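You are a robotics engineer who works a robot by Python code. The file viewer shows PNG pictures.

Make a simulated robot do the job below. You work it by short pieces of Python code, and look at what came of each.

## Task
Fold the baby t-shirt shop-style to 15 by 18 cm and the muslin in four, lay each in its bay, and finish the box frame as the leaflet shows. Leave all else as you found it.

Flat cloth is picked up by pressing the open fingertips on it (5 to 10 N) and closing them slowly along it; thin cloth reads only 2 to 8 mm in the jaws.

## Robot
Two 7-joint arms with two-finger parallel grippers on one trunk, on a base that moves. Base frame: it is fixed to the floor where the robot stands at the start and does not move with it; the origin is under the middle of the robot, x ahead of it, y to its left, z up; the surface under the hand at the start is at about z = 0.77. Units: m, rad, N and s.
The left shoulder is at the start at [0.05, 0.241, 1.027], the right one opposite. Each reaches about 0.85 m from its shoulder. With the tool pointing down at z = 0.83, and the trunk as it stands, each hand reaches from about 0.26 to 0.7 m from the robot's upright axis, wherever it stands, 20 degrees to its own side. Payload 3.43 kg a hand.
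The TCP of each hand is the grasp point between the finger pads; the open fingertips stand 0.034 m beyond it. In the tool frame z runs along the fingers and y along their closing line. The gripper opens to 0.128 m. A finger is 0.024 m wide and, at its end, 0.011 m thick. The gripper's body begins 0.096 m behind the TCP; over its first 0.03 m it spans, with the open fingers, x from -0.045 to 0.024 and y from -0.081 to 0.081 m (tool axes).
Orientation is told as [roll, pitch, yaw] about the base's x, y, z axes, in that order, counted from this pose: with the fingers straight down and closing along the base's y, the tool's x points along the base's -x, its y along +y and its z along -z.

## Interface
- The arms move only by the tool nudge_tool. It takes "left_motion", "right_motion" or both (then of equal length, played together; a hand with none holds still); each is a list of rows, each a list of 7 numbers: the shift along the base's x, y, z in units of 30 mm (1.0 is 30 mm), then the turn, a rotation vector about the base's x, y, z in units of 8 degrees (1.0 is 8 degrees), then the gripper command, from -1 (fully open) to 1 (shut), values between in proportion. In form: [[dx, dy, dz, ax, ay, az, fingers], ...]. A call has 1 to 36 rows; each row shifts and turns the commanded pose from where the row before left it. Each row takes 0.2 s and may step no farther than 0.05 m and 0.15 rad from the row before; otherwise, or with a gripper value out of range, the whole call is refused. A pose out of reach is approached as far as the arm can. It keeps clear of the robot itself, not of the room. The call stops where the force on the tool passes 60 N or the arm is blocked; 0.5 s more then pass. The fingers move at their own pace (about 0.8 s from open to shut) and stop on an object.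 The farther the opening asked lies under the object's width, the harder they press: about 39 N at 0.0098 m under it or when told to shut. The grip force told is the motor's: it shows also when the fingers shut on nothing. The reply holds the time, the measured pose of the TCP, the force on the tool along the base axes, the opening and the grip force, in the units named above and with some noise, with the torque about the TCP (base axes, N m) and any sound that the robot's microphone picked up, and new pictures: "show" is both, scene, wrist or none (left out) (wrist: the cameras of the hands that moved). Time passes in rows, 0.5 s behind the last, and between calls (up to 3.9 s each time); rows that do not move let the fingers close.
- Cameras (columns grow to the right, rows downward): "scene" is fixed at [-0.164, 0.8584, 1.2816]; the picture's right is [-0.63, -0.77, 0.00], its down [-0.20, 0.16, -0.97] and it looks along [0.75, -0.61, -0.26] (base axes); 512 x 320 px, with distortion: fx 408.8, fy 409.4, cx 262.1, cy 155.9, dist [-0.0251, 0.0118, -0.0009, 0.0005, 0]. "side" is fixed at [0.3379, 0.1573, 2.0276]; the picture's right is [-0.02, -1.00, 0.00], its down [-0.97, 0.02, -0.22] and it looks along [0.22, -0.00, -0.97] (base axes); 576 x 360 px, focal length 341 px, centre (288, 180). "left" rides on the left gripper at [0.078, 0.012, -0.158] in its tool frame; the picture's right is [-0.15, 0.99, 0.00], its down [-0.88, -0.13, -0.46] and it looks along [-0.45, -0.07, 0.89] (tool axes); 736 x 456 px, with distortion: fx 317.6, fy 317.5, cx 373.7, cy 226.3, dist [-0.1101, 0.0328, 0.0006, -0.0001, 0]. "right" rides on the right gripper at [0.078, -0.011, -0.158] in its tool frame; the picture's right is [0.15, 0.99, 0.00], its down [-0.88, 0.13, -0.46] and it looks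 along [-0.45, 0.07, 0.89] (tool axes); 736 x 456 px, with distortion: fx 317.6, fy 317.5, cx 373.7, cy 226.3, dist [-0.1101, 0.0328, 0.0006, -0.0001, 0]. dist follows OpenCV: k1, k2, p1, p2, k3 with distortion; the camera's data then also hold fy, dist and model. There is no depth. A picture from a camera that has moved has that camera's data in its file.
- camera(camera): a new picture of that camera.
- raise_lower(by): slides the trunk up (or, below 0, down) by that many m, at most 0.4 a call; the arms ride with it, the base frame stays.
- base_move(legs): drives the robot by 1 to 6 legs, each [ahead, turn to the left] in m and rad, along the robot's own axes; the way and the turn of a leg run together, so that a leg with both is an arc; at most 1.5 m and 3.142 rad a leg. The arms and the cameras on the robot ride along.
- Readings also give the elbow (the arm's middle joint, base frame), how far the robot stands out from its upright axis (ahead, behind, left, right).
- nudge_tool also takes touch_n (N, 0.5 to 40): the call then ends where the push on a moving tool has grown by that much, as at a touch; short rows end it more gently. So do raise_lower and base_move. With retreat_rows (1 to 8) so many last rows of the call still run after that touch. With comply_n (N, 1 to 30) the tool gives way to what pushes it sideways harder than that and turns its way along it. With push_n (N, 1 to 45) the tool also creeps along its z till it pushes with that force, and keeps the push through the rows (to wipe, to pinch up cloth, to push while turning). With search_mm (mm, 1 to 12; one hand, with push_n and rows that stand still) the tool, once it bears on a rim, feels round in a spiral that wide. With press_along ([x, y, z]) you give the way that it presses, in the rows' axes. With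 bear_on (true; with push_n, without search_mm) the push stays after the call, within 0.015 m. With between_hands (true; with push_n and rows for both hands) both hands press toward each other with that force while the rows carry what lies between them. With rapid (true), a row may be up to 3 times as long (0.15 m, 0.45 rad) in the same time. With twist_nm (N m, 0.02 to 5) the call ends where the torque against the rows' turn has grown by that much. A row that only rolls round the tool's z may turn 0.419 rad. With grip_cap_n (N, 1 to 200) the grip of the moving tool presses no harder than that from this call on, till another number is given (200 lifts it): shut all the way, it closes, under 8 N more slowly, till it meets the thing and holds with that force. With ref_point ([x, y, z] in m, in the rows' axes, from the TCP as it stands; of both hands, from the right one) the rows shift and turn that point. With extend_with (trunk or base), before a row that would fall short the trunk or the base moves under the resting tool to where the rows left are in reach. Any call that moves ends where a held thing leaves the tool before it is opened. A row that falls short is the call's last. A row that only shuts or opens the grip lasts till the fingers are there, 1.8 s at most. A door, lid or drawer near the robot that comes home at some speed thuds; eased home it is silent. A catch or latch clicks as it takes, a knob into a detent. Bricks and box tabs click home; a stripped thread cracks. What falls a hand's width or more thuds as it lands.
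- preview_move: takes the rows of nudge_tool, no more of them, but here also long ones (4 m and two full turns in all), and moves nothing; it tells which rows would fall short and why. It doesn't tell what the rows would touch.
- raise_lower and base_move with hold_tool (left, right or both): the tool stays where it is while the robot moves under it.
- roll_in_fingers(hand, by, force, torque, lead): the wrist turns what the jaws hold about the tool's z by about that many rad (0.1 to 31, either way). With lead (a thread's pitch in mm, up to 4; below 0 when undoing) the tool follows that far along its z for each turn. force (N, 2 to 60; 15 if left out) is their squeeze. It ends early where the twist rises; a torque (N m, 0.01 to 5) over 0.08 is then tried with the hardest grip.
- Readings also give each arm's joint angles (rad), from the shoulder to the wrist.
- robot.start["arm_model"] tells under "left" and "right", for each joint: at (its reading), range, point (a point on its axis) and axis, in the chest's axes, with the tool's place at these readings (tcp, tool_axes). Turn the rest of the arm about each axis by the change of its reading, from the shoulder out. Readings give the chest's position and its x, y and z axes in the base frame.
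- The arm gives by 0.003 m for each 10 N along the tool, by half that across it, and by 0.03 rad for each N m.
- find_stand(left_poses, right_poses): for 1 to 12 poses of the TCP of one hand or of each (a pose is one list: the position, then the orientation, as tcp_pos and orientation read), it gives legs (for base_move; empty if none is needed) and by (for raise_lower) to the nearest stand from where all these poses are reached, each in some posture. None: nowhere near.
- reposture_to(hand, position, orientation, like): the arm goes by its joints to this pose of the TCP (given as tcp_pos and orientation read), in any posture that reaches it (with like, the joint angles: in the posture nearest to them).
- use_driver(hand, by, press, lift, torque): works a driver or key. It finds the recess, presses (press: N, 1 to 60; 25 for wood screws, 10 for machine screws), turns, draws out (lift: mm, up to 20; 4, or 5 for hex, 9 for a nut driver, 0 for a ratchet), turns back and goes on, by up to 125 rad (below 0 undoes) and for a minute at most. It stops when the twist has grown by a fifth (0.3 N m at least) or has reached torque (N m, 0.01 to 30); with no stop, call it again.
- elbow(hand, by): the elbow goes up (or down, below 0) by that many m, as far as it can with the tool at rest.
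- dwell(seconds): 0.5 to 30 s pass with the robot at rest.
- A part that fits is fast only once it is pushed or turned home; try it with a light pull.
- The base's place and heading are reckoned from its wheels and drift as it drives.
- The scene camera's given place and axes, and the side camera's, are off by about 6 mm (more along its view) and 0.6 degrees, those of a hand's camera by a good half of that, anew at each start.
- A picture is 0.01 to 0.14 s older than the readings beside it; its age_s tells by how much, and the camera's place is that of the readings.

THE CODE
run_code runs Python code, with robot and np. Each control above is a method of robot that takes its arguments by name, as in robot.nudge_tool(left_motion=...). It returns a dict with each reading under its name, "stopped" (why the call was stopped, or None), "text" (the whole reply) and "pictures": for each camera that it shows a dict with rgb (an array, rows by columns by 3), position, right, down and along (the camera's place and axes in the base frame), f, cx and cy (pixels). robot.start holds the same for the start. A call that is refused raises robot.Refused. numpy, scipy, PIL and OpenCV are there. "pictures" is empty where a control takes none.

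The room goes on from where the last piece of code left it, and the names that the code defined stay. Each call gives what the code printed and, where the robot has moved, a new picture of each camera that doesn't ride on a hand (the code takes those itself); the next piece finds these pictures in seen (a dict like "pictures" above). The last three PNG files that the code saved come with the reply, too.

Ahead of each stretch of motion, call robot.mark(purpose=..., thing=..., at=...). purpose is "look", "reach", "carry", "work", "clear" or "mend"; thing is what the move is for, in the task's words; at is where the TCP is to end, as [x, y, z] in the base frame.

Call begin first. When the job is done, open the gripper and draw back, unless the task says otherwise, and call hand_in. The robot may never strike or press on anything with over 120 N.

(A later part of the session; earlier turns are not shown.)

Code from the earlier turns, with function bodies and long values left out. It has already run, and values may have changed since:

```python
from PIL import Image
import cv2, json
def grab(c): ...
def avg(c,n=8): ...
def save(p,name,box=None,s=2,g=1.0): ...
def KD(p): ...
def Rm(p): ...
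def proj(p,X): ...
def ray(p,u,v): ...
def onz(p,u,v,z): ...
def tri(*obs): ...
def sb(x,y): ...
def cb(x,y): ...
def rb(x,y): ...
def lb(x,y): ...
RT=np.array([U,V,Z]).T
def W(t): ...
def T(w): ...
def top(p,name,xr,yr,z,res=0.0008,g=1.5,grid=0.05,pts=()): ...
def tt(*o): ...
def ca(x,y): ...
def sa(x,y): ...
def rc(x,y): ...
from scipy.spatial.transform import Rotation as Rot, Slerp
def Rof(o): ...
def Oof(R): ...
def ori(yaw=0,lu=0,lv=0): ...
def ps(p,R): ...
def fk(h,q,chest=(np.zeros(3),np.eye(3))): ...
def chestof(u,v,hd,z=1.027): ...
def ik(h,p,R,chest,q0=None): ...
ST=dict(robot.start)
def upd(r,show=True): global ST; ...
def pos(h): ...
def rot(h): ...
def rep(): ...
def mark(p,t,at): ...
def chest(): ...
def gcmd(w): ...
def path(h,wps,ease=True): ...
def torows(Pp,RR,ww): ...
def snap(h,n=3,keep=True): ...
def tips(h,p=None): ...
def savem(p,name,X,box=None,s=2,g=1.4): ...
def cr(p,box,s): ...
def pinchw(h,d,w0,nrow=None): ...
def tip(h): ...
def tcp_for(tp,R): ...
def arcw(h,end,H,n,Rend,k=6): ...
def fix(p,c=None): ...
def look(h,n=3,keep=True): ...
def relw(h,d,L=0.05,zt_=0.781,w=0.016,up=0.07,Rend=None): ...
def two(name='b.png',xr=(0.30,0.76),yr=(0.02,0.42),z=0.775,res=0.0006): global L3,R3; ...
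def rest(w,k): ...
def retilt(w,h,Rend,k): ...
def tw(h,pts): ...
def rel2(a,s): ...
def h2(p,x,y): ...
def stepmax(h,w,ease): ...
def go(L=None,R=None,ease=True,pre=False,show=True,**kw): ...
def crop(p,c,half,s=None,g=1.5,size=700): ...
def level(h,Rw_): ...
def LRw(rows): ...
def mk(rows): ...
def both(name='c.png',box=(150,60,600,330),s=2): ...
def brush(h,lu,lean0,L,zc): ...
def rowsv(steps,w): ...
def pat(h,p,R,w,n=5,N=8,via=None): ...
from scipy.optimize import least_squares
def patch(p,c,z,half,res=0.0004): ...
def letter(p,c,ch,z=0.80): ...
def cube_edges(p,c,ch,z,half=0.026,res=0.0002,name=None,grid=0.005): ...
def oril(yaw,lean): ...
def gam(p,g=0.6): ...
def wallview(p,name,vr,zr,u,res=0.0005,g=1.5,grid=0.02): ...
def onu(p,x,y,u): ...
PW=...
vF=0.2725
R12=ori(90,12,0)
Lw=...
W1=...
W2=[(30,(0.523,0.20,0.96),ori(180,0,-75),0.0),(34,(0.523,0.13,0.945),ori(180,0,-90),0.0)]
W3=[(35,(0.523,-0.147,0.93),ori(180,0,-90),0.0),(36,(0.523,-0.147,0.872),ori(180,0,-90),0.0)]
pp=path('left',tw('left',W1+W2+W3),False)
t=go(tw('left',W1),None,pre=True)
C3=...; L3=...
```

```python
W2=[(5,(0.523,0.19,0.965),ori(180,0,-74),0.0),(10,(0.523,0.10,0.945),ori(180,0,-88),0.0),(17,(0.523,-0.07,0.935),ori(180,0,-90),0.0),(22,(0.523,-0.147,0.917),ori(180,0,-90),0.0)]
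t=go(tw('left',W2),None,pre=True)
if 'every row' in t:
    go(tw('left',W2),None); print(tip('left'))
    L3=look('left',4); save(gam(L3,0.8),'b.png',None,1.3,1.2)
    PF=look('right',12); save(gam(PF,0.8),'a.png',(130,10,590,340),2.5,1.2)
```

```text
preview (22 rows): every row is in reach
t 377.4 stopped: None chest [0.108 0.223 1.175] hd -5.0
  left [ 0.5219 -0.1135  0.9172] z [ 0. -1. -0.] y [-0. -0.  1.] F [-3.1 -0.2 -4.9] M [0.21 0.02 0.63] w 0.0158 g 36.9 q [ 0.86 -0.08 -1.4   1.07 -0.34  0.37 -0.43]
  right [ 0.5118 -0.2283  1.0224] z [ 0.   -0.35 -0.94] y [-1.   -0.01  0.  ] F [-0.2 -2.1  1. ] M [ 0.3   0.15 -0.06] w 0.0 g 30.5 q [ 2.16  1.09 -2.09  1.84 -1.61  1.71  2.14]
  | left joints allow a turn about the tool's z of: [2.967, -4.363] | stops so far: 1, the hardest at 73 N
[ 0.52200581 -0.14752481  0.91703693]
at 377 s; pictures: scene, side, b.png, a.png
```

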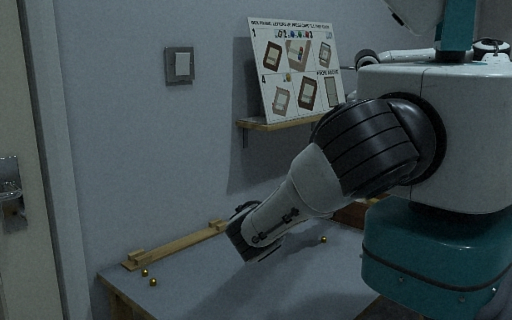

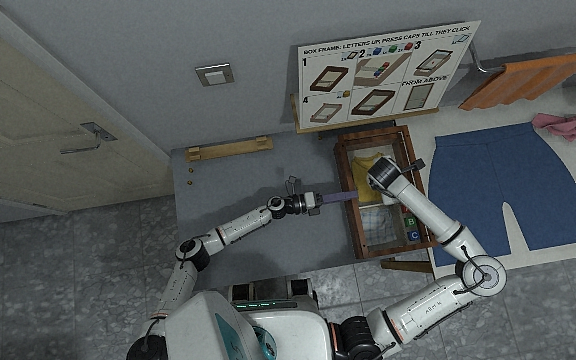

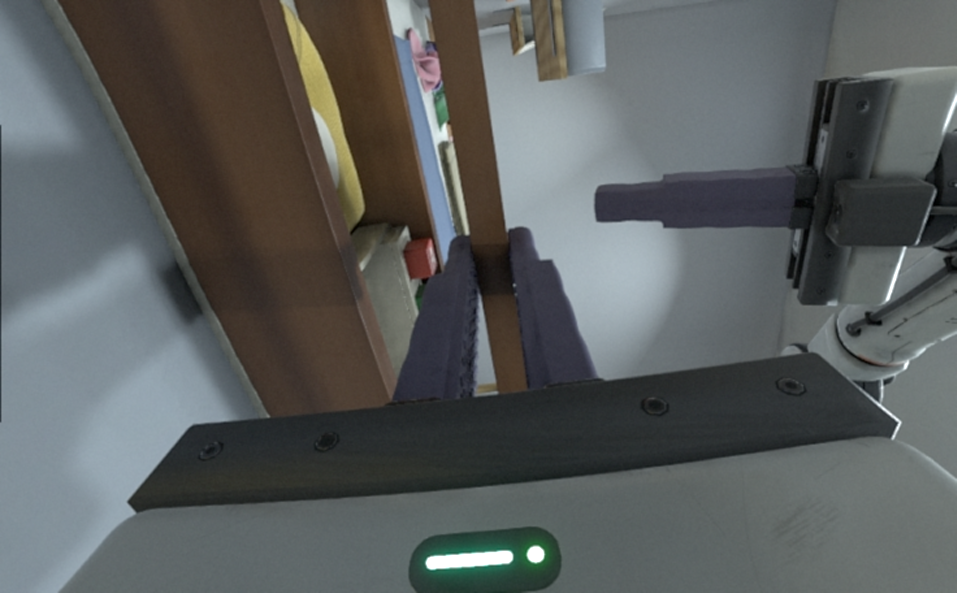

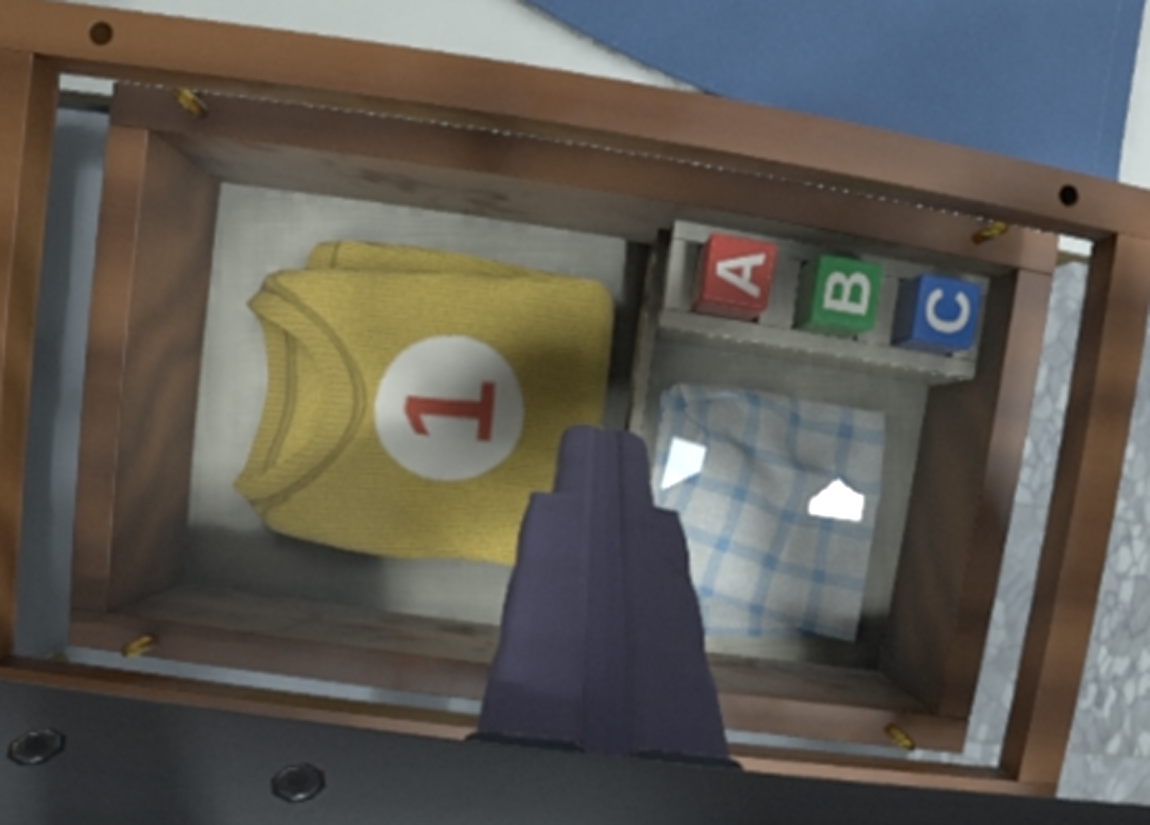

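```python
def corners4(p,z,name=None,res=0.000125,half=(0.036,0.022),g=1.25,cs=((0.706,-0.133),(0.706,-0.361),(0.339,-0.133),(0.339,-0.361))):
    t_=[top(gam(p,0.75),None,(c[0]-half[0],c[0]+half[0]),(c[1]-half[1],c[1]+half[1]),z[i] if np.ndim(z) else z,res,g=g,grid=0.01)[:570,:350] for i,c in enumerate(cs)]
    a=np.hstack(t_)
    if name: Image.fromarray(a).save(name)
    return a
corners4(PW,0.851,'a.png'); corners4(PW,0.875,'b.png'); corners4(PF,0.924,'c.png')
print(T(PW['position']),T(PF['position']))
```

```text
[ 0.52131978 -0.24502976  1.19710507] [ 0.52144551 -0.24555339  1.19710507]
at 377 s; pictures: a.png, b.png, c.png
```

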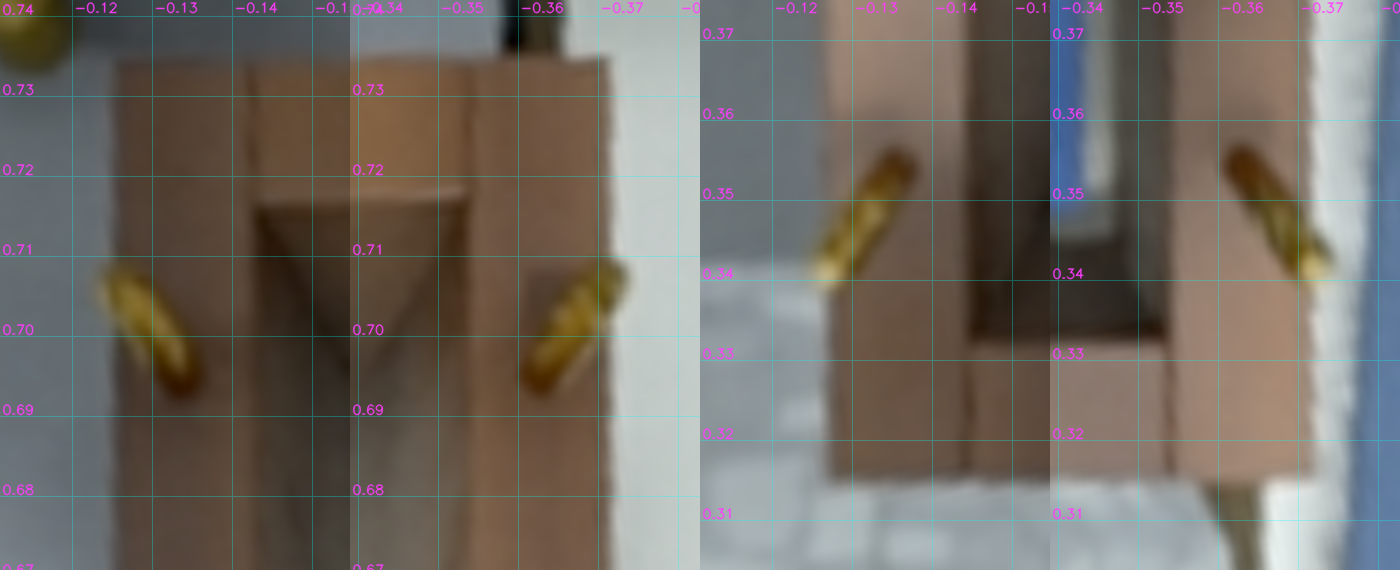

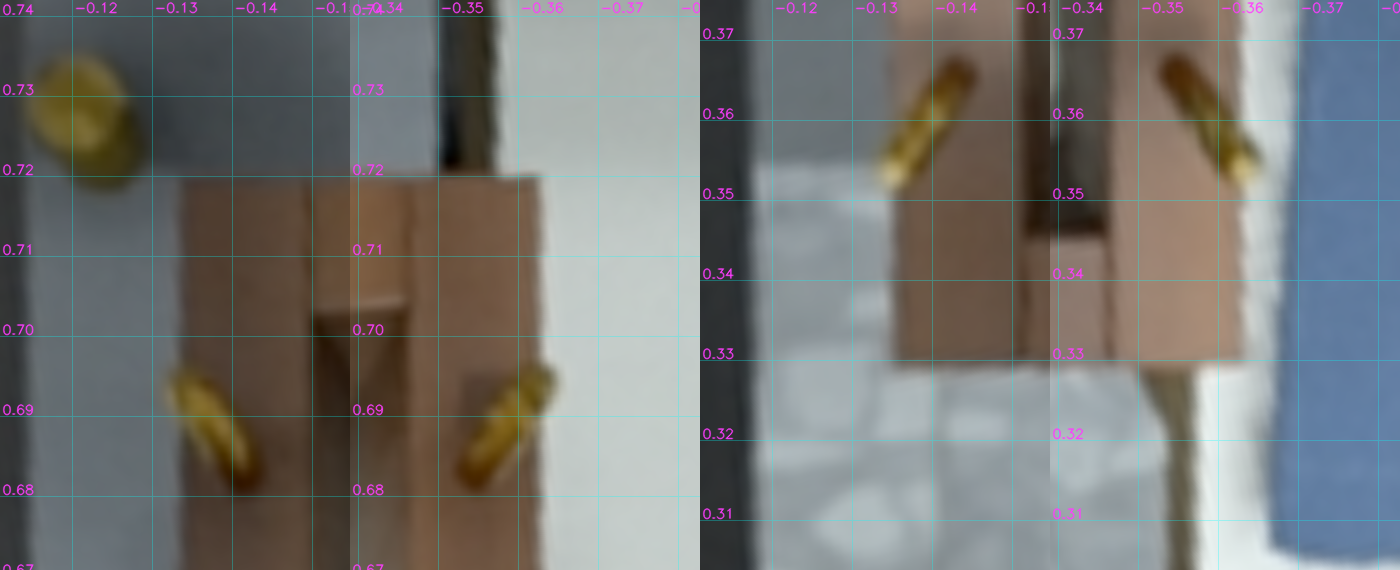

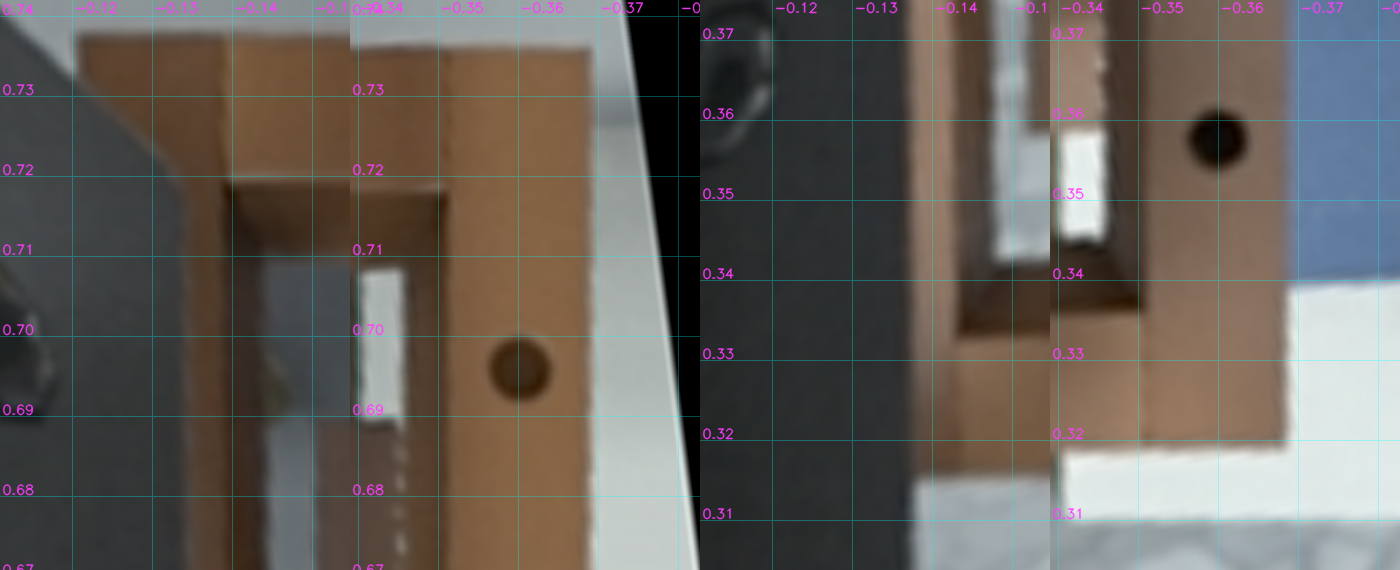

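```python
CS=((0.706,-0.133),(0.706,-0.361),(0.339,-0.133),(0.339,-0.361)); SG=((1,1),(1,-1),(-1,1),(-1,-1))
DIM={'o':(0.21,0.123),'i':(0.192,0.105),'h':(0.17,0.114)}
def tilepts(p,z,picks,res=0.000125):
    out=[]
    for kind,x,y in picks:
        k=int(x//350); c=CS[k]; zz=z[k] if np.ndim(z) else z
        X=np.array([c[0]+0.036-y*res,c[1]+0.022-(x-350*k)*res,zz]); out.append((np.array([SG[k][0]*DIM[kind][0],SG[k][1]*DIM[kind][1],0]),proj(p,W(X))))
    return out
def fitpose(p,pts,x0):
    M=np.array([a for a,b in pts]); U=np.array([b for a,b in pts])
    f=lambda x:(proj(p,W(x[:3]+Rot.from_rotvec(x[3:]).apply(M)))-U).ravel()
    s=least_squares(f,np.r_[x0,0,0,0]); return s.x,np.sqrt(np.mean(s.fun**2))
def shift_between(pa,pb,box):
    a=cv2.cvtColor(pa['rgb'].astype(np.float32),cv2.COLOR_RGB2GRAY)[box[1]:box[3],box[0]:box[2]]; b=cv2.cvtColor(pb['rgb'].astype(np.float32),cv2.COLOR_RGB2GRAY)[box[1]:box[3],box[0]:box[2]]
    w=np.eye(2,3,dtype=np.float32); cv2.findTransformECC(a,b,w,cv2.MOTION_TRANSLATION,(3,100,1e-6),None,3); return w[:,2]
bp=tilepts(PW,0.851,[('o',115,60),('i',255,202),('h',183,377),('o',610,57),('i',468,198),('h',540,377),('o',828,482),('i',970,342),('h',897,165),('o',1312,480),('i',1168,340),('h',1242,163)])
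xb,e=fitpose(PW,bp,(0.524,-0.248,0.851)); print('box',xb[:3].round(4),np.degrees(xb[3:]).round(2),round(e,2))
sh=[shift_between(PW,PF,b) for b in((405,95,530,160),(215,100,350,240),(610,0,736,260))]; print('image shift',np.round(sh,2))
def relpose(p,z,picks,sh):
    fp=[(m,u-sh) for m,u in tilepts(p,z,picks)]
    xf,e=fitpose(PW,fp,(0.524,-0.248,np.mean(z))); print('front',xf[:3].round(4),np.degrees(xf[3:]).round(2),round(e,2))
    Rb=Rot.from_rotvec(xb[3:]); Rf=Rot.from_rotvec(xf[3:]); d=Rb.inv().apply(xf[:3]-xb[:3]); rv=(Rb.inv()*Rf).as_rotvec()
    print('rel',d.round(4),'deg',np.degrees(rv).round(2))
    for sg in SG:
        m=np.array([sg[0]*0.17,sg[1]*0.114,0]); print('  hole',sg,'underside offset mm',((d+Rot.from_rotvec(rv).apply(m+[0,0,-0.016])-m)*1000).round(1))
    return d,rv
d,rv=relpose(PF,0.924,[('o',77,35),('i',226,181),('o',590,48),('i',447,192),('h',521,370),('i',957,337),('o',1287,447),('i',1143,310),('h',1218,140)],np.mean(sh[:2],0))
print(tip('left'),T(rot('left')[:,0]).round(4),T(rot('left')[:,2]).round(4))
```

```text
box [ 0.5241 -0.2488  0.8511] [ 0.01 -0.32  0.13] 0.2
image shift [[ 0.1   0.16]
 [ 0.07  0.03]
 [ 0.14 -0.19]]
front [ 0.5247 -0.2466  0.9239] [ 0.81 -0.8   0.28] 0.18
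rel [0.001  0.0022 0.0728] deg [ 0.8  -0.48  0.15]
  hole (1, 1) underside offset mm [ 0.8  2.9 59.8]
  hole (1, -1) underside offset mm [ 1.4  2.9 56.7]
  hole (-1, 1) underside offset mm [ 0.8  2.  57. ]
  hole (-1, -1) underside offset mm [ 1.4  2.  53.8]
[ 0.52200581 -0.14752481  0.91703693] [1.     0.0037 0.005 ] [ 0.0038 -1.     -0.0048]
at 377 s; pictures: none, as the robot has not moved
```

```python
def correct(d,rv,h):
    dR=Rot.from_rotvec(-rv); arm=np.array([-0.0025,0.099,-0.008])
    p_=tip('left')+np.array([0,0,h])-d+dR.apply(arm)-arm
    return p_, RT@dR.as_matrix()@RT.T@rot('left')
p1,R1=correct(d,rv,0.044); print(p1)
go(tw('left',[(6,p1,R1,0.0)]),None); print(tip('left'))
PF=look('right',12); corners4(PF,0.895,'c.png'); save(gam(PF,0.8),'a.png',(130,10,590,340),2.5,1.2)
sh=[shift_between(PW,PF,b) for b in((405,95,530,160),(215,100,350,240))]; print('image shift',np.round(sh,2))
L3=look('left',4); save(gam(L3,0.7),'b.png',None,1.3,1.2)
```

```text
[ 0.52118897 -0.14987737  0.886859  ]
t 379.7 stopped: None chest [0.108 0.223 1.175] hd -5.0
  left [ 0.5212 -0.1158  0.8869] z [ 0.   -1.    0.01] y [-0.    0.01  1.  ] F [-4.   0.7 -2. ] M [ 0.72 -0.24  0.75] w 0.0158 g 36.9 q [ 0.78 -0.14 -1.34  0.93 -0.34  0.48 -0.52]
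  right [ 0.5118 -0.2283  1.0224] z [ 0.   -0.35 -0.94] y [-1.   -0.01  0.  ] F [-0.1 -1.9  1. ] M [ 0.27  0.14 -0.05] w 0.0 g 30.2 q [ 2.16  1.09 -2.09  1.84 -1.61  1.71  2.14]
  | left joints allow a turn about the tool's z of: [2.793, -4.189] | stops so far: 1, the hardest at 73 N
[ 0.52130811 -0.14975456  0.88738291]
image shift [[0.16 0.12]
 [0.08 0.02]]
at 380 s; pictures: scene, side, c.png, a.png, b.png
```

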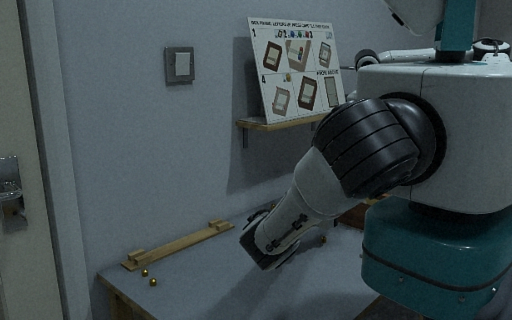

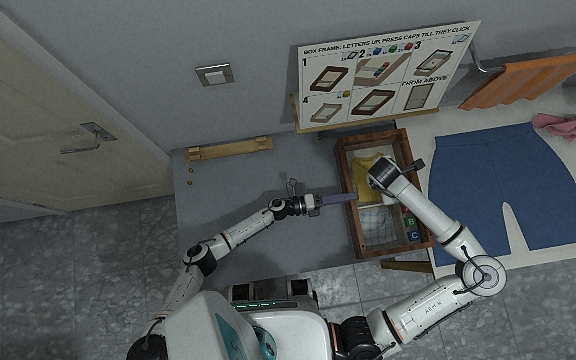

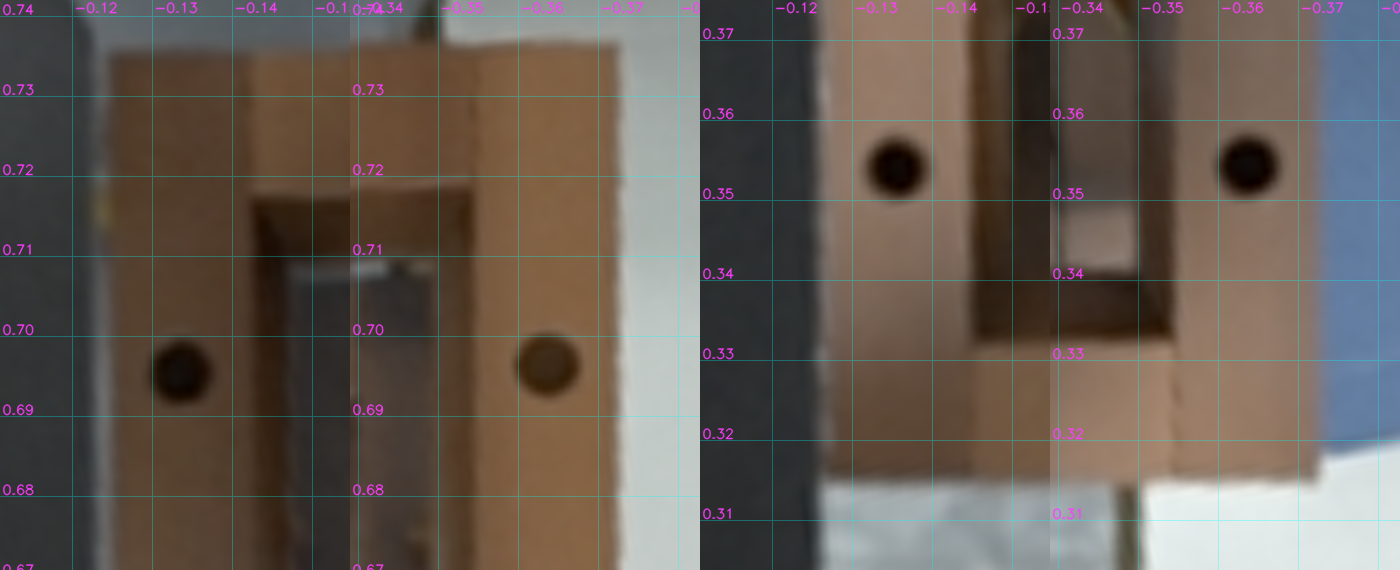

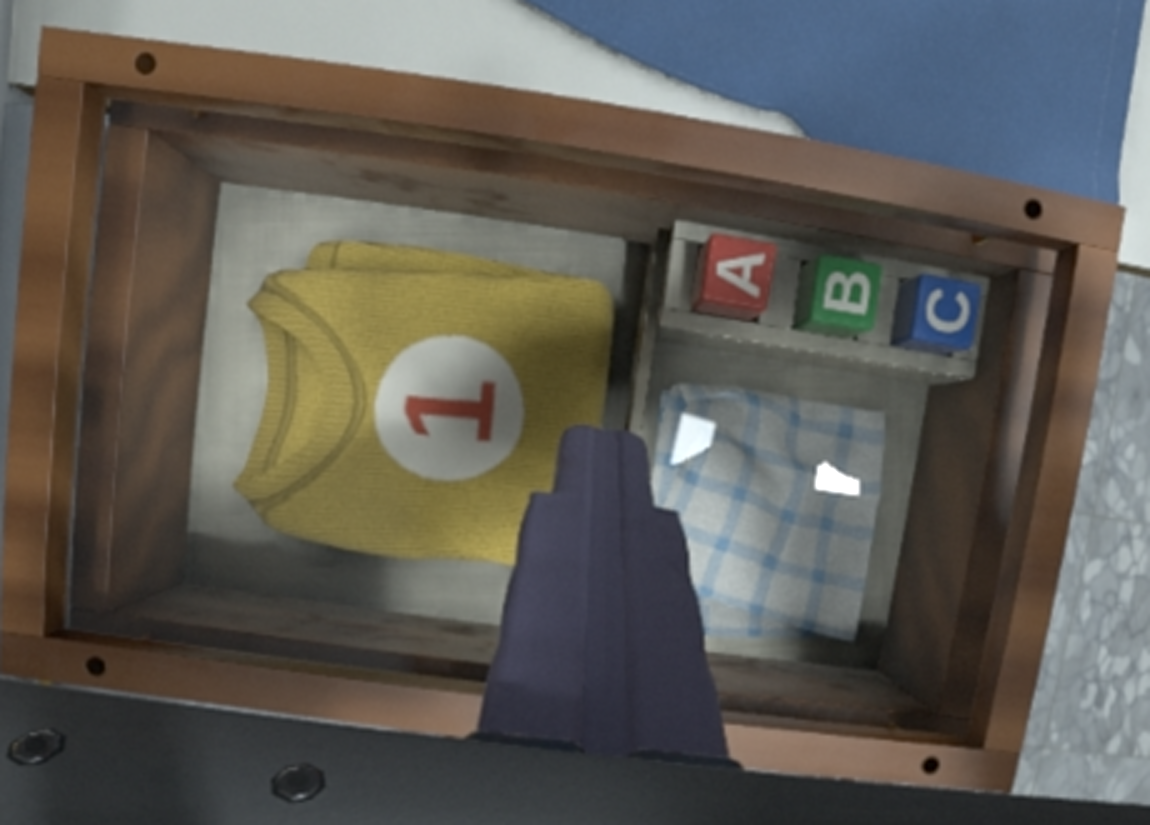

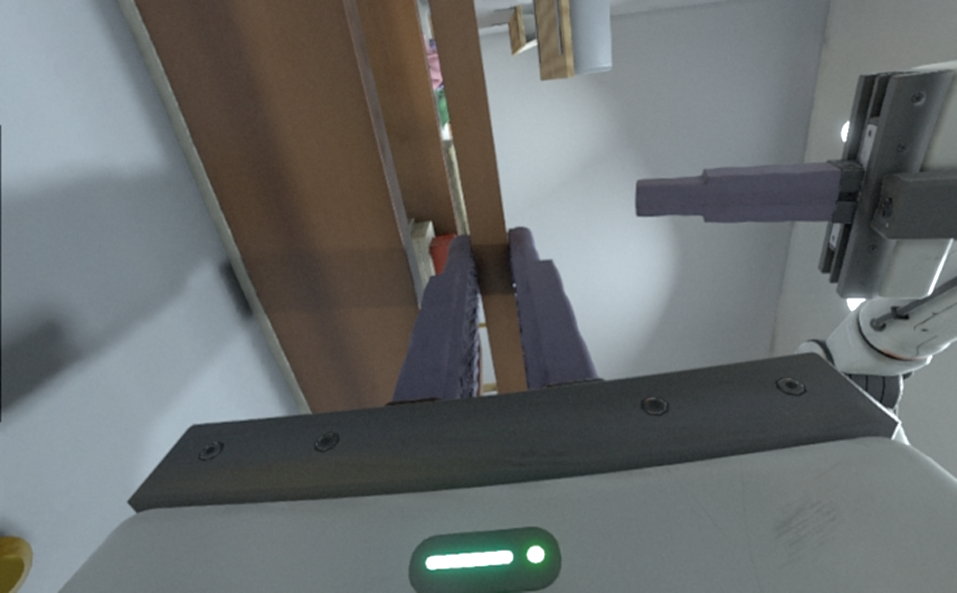

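```python
d,rv=relpose(PF,0.895,[('o',108,52),('i',252,198),('h',181,373),('o',620,42),('i',473,187),('h',548,365),('o',822,482),('i',972,343),('h',897,168),('o',1320,482),('i',1173,340),('h',1248,166)],np.mean(sh,0))
off=max(np.abs((d+Rot.from_rotvec(rv).apply(np.array([s[0]*0.17,s[1]*0.114,-0.016]))-np.array([s[0]*0.17,s[1]*0.114,0]))[:2]).max() for s in SG)
if off<0.0012:
    p1,R1=correct(d,rv*[0,0,0],d[2]); a=tip('left'); p1[2]=a[2]
    go(tw('left',[(3,p1+[0,0,-0.003],None or rot('left'),0.0),(11,p1+[0,0,-0.018],rot('left'),0.0)]),None,touch_n=6); print(tip('left'))
    PF=look('right',8); corners4(PF,tip('left')[2]+0.008,'c.png')
    L3=look('left',4); save(gam(L3,0.7),'b.png',(250,0,520,320),3,1.2)
```

```text
front [ 0.5243 -0.2487  0.8963] [-0.26 -0.41  0.17] 0.2
rel [0.0005 0.0001 0.0452] deg [-0.26 -0.09  0.05]
  hole (1, 1) underside offset mm [ 0.4  0.2 29. ]
  hole (1, -1) underside offset mm [ 0.6  0.2 30. ]
  hole (-1, 1) underside offset mm [ 0.4 -0.1 28.4]
  hole (-1, -1) underside offset mm [ 0.6 -0.1 29.5]
t 382.3 stopped: None chest [0.108 0.223 1.175] hd -5.0
  left [ 0.5206 -0.1159  0.8696] z [-0.   -1.    0.02] y [0.   0.02 1.  ] F [-2.6 -1.3 -3.7] M [0.36 0.01 0.61] w 0.0158 g 37.0 q [ 0.75 -0.17 -1.32  0.85 -0.35  0.53 -0.57]
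  right [ 0.5117 -0.2283  1.0225] z [ 0.   -0.35 -0.94] y [-1.   -0.01  0.  ] F [-0.1 -1.9  1. ] M [ 0.29  0.15 -0.06] w 0.0 g 30.7 q [ 2.16  1.09 -2.09  1.84 -1.61  1.71  2.14]
  | left joints allow a turn about the tool's z of: [2.618, -4.189] | stops so far: 1, the hardest at 73 N
[ 0.52061863 -0.14986487  0.8701509 ]
at 382 s; pictures: scene, side, c.png, b.png
```

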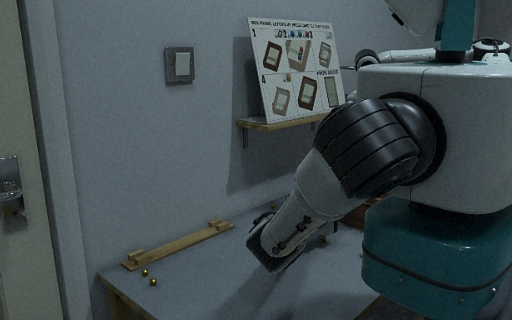

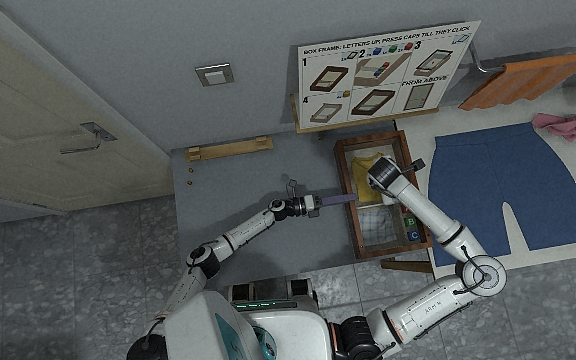

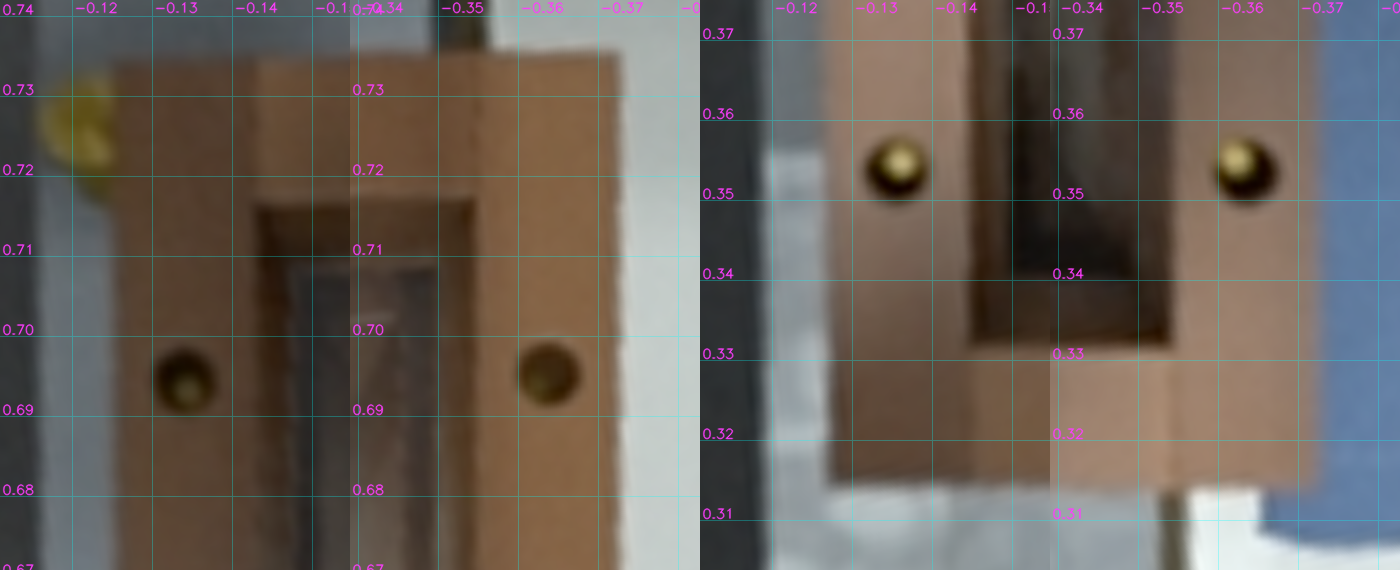

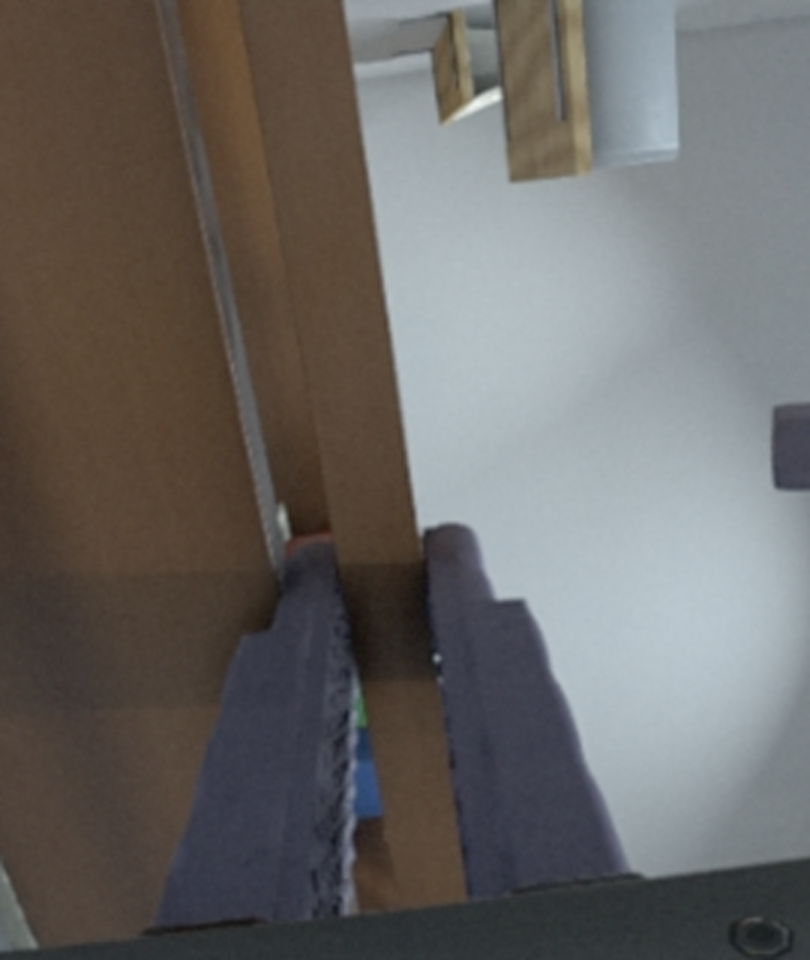

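```python
a=tip('left'); Rl=rot('left')
Rt=RT@Rot.from_rotvec([np.radians(2.6),0,0]).as_matrix()@RT.T@Rl
b=a+[0,0.0003,0.0022]
mark('clear','glazed front',tcp_for(b+[0,0.045,0],Rt))
go(tw('left',[(3,b,Rt,0.0),(4,b,Rt,0.022),(6,b,Rt,0.022),(10,b+[0,0.018,0.001],Rt,0.022),(14,b+[0,0.045,0.002],Rt,0.022)]),None,touch_n=15); print(tip('left'))
PF=look('right',12); corners4(PF,0.867,'c.png'); save(gam(PF,0.8),'a.png',(130,10,590,340),2.5,1.2)
L3=look('left',4); save(gam(L3,0.7),'b.png',(250,0,520,320),3,1.2)
print(np.round([shift_between(PW,PF,b_) for b_ in((405,95,530,160),(215,100,350,240))],2))
```

```text
t 386.9 stopped: None chest [0.108 0.223 1.175] hd -5.0
  left [ 0.5205 -0.071   0.8751] z [-0.   -1.   -0.03] y [ 0.   -0.03  1.  ] F [-2.2 -0.3 -0.9] M [-0.41 -0.17  0.32] w 0.022 g 0.0 q [ 0.8   0.03 -1.41  1.12 -0.32  0.42 -0.48]
  right [ 0.5115 -0.2281  1.0226] z [ 0.   -0.35 -0.94] y [-1.   -0.01  0.  ] F [ 0.1 -1.5  1. ] M [ 0.27  0.18 -0.06] w 0.0 g 30.0 q [ 2.16  1.09 -2.09  1.84 -1.61  1.71  2.14]
  | left joints allow a turn about the tool's z of: [2.967, -4.363] | stops so far: 1, the hardest at 73 N
[ 0.52045875 -0.10496332  0.87398513]
[[-0.08 -0.06]
 [-0.03  0.01]]
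at 387 s; pictures: scene, side, c.png, a.png, b.png
```

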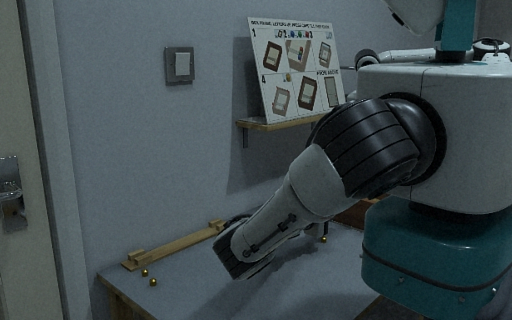

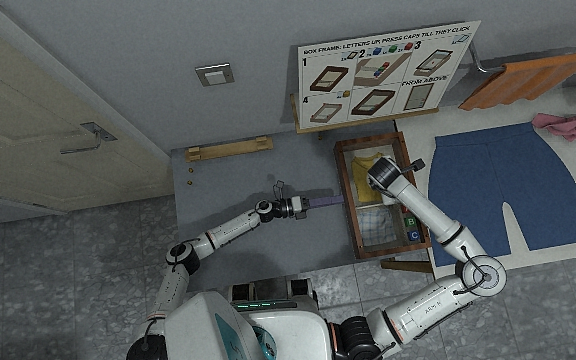

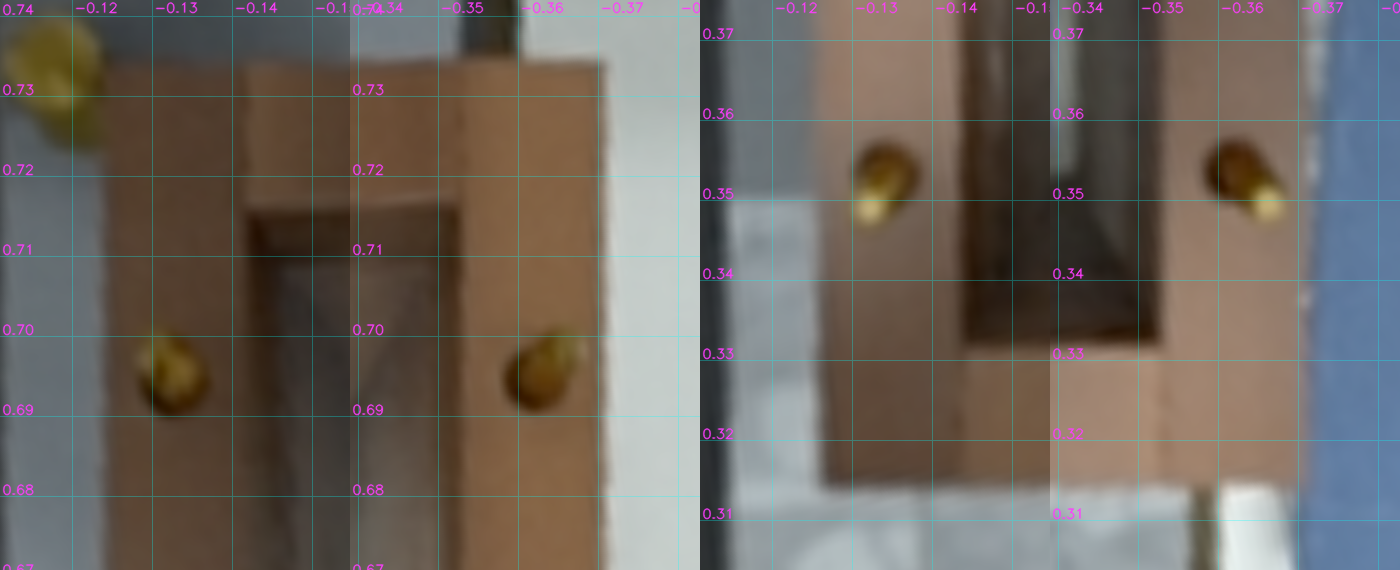

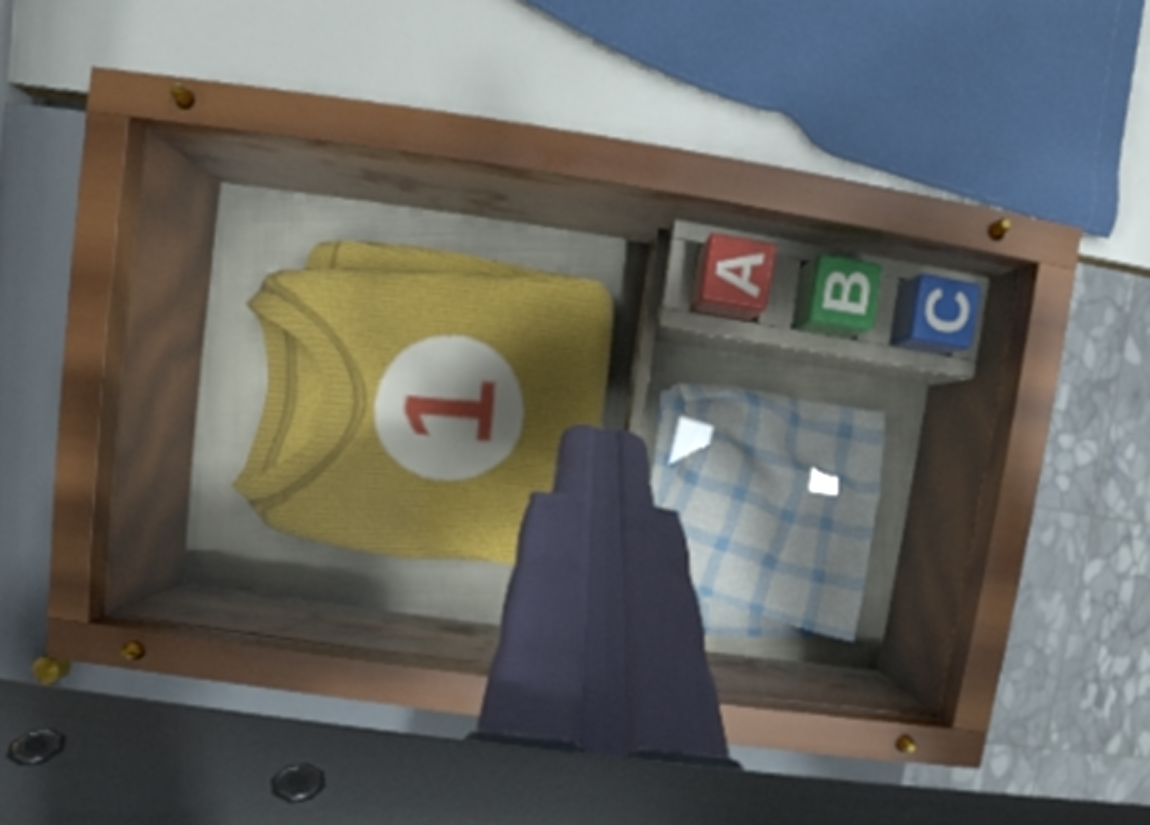

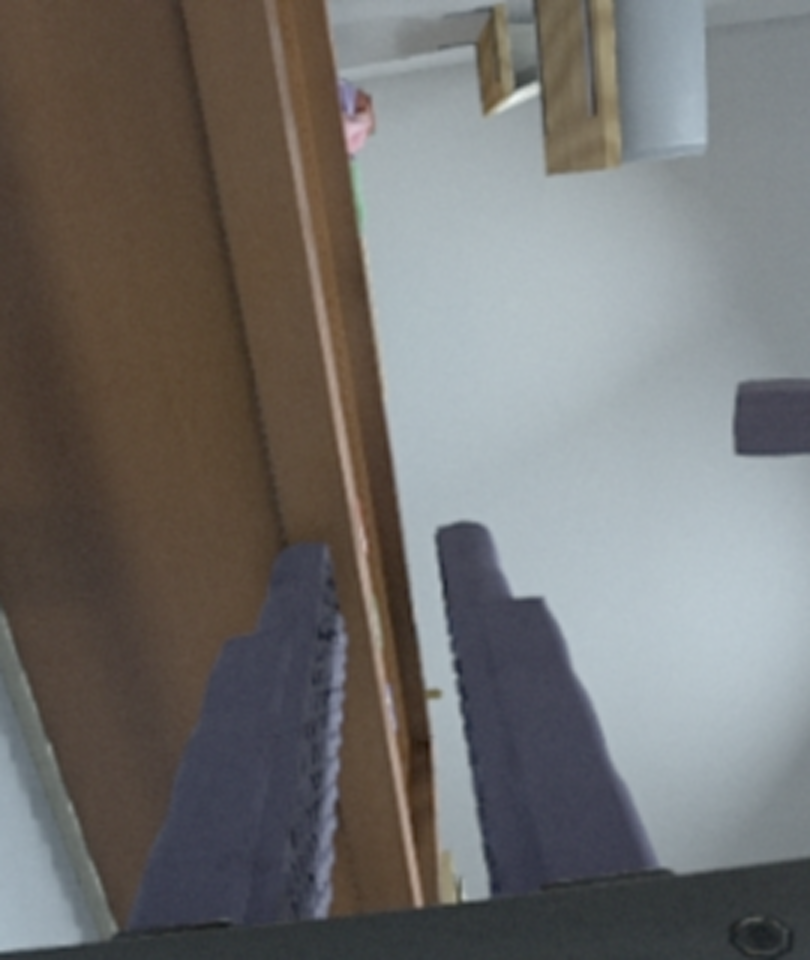

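```python
def lean_ori(yaw,lean): return oril(yaw,lean)
def dvec(yaw): return np.array([np.cos(np.radians(180+yaw)),np.sin(np.radians(180+yaw)),0])
c1=np.array([0.527,0.005,0]); c4=np.array([0.69,0.438,0])
R1c=oril(-210,0); R4c=oril(90,30)
Lw=tw('left',[(5,(0.53,0.03,0.90),ori(172,0,-80),0.026),(12,(0.60,0.27,0.90),ori(135,0,-55),0.032),(19,(0.675,0.43,0.85),ori(98,0,-33),0.032),(24,c4+[0,0.012,0.812],R4c,0.032)])
Rw=tw('right',[(6,(0.514,-0.22,0.985),ori(-265,0,-17),0.008),(13,(0.52,-0.10,0.94),ori(-238,0,-7),0.025),(19,(0.526,-0.005,0.86),ori(-214,0,0),0.032),(24,c1+[0,0,0.812],R1c,0.032)])
t=go(Lw,Rw,pre=True)
if 'every row' in t:
    mark('reach','brass caps',tcp_for(c1+[0,0,0.774],R1c)); go(Lw,Rw)
    R3=look('right',6); L3=look('left',6)
    Image.fromarray(np.hstack([top(gam(R3,0.75),None,(c1[0]-0.03,c1[0]+0.03),(c1[1]-0.03,c1[1]+0.03),0.786,0.0001,g=1.25,grid=0.01),top(gam(L3,0.75),None,(c4[0]-0.03,c4[0]+0.03),(c4[1]-0.03,c4[1]+0.03),0.786,0.0001,g=1.25,grid=0.01)])).save('a.png')
    both('c.png',(240,100,500,300),3)
```

```text
preview (24 rows): every row is in reach
t 391.9 stopped: None chest [0.108 0.223 1.175] hd -5.0
  left [0.6905 0.4676 0.8408] z [-0.   -0.5  -0.87] y [-1. -0.  0.] F [-0.8 -0.5  0. ] M [-0.02 -0.31  0.18] w 0.032 g 0.0 q [ 1.4   0.84 -1.74  1.08 -0.98  1.15 -1.44]
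  right [0.5278 0.0052 0.846 ] z [-0.01 -0.   -1.  ] y [-0.5  -0.87  0.  ] F [ 0.1 -2.1  1. ] M [0.33 0.05 0.18] w 0.032 g 0.1 q [ 1.69  0.68 -2.02  1.83 -1.57  1.19  1.56]
  | left joints allow a turn about the tool's z of: [1.571, -4.712] | right joints allow a turn about the tool's z of: [1.396, -4.538] | stops so far: 1, the hardest at 73 N
at 392 s; pictures: scene, side, a.png, c.png
```

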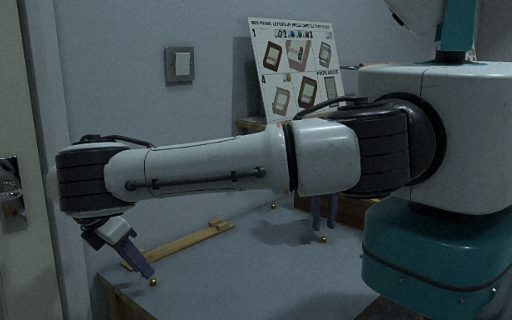

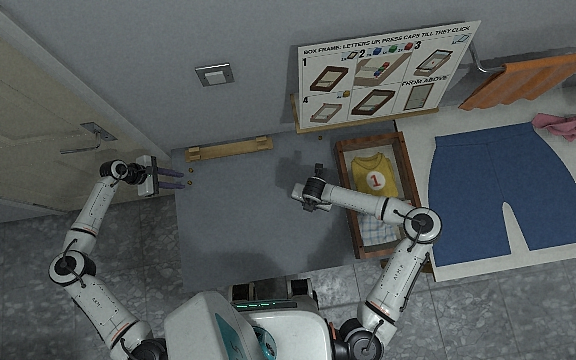

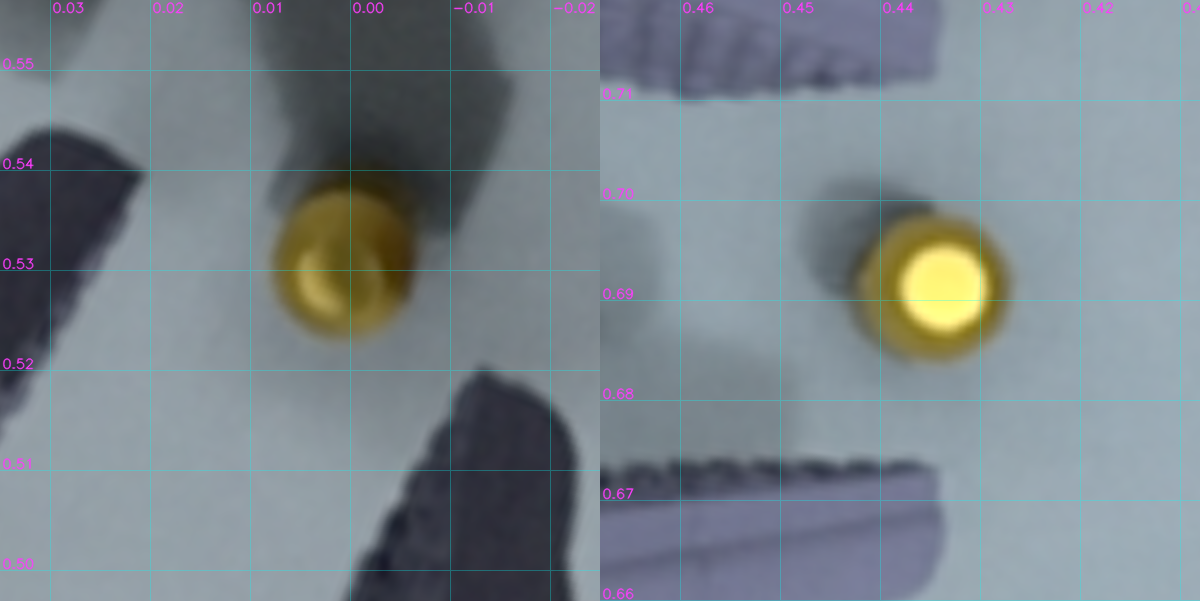

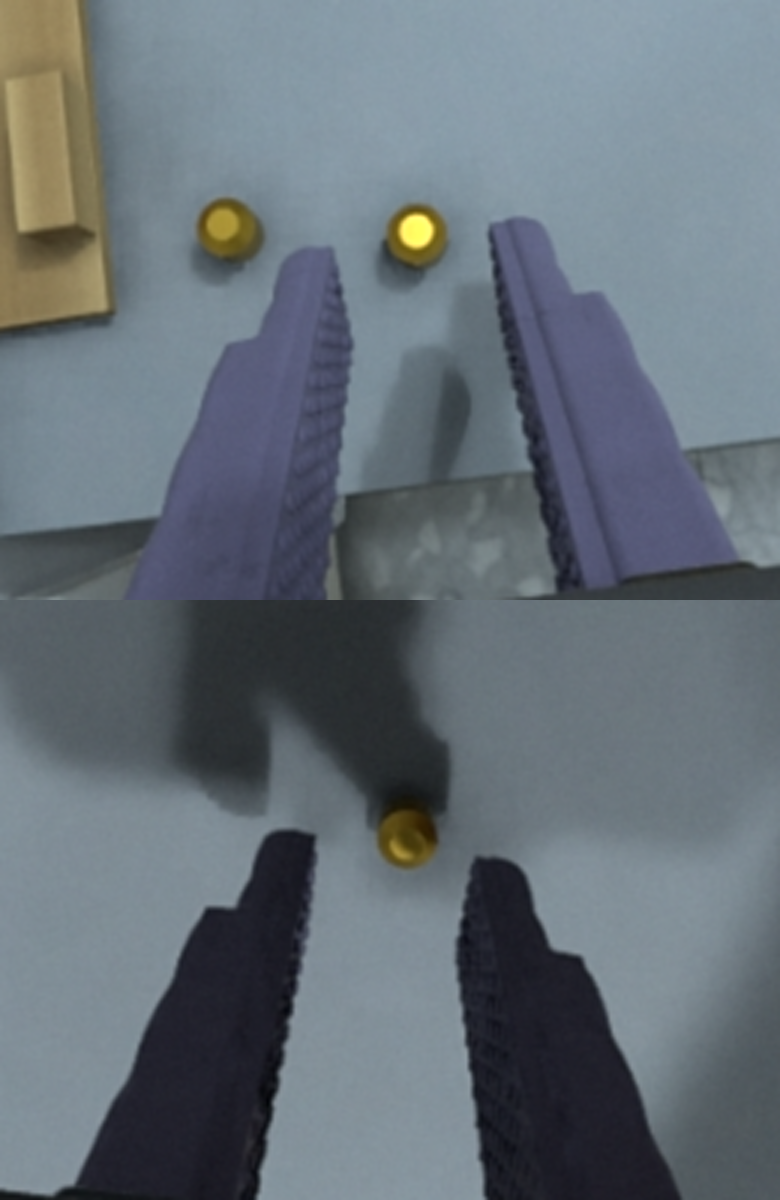

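```python
c1=np.array([0.529,0.0012,0]); c4=np.array([0.6906,0.4334,0])
pl=c4+0.007*dvec(90)+[0,0,0.7783]; pr=c1+[0,0,0.7733]
Lw=tw('left',[(3,pl+[0,0.007,0.013],R4c,0.03),(6,pl,R4c,0.025),(9,pl,R4c,0.0)])
Rw=tw('right',[(3,pr+[0,0,0.015],R1c,0.03),(6,pr,R1c,0.025),(9,pr,R1c,0.0)])
go(Lw,Rw); print(tip('left'),tip('right'))
GR=look('right',6); GL=look('left',6); L3,R3=GL,GR
gripR=(tip('right').copy(),rot('right').copy()); gripL=(tip('left').copy(),rot('left').copy())
Image.fromarray(np.hstack([top(gam(GR,0.7),None,(c1[0]-0.03,c1[0]+0.03),(c1[1]-0.03,c1[1]+0.03),0.785,0.0001,g=1.25,grid=0.01),top(gam(GL,0.7),None,(c4[0]-0.03,c4[0]+0.03),(c4[1]-0.03,c4[1]+0.03),0.785,0.0001,g=1.25,grid=0.01)])).save('a.png')
```

```text
t 394.2 stopped: None chest [0.108 0.223 1.175] hd -5.0
  left [0.6902 0.4431 0.8081] z [-0.01 -0.5  -0.87] y [-1.    0.01  0.  ] F [-1.7  1.   0.7] M [-0.16 -0.3   0.26] w 0.014 g 38.0 q [ 1.34  0.78 -1.74  1.05 -0.99  1.08 -1.45]
  right [0.528  0.0014 0.8077] z [ 0.01 -0.   -1.  ] y [-0.5  -0.86  0.  ] F [-0.7 -2.1  1.8] M [ 0.28 -0.17 -0.07] w 0.0137 g 39.1 q [ 1.61  0.67 -2.05  1.79 -1.65  1.12  1.58]
  | left joints allow a turn about the tool's z of: [1.571, -4.712] | right joints allow a turn about the tool's z of: [1.396, -4.538] | stops so far: 1, the hardest at 73 N
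[0.68992861 0.42615588 0.77862836] [0.52823701 0.00127016 0.77370083]
at 394 s; pictures: scene, side, a.png
```

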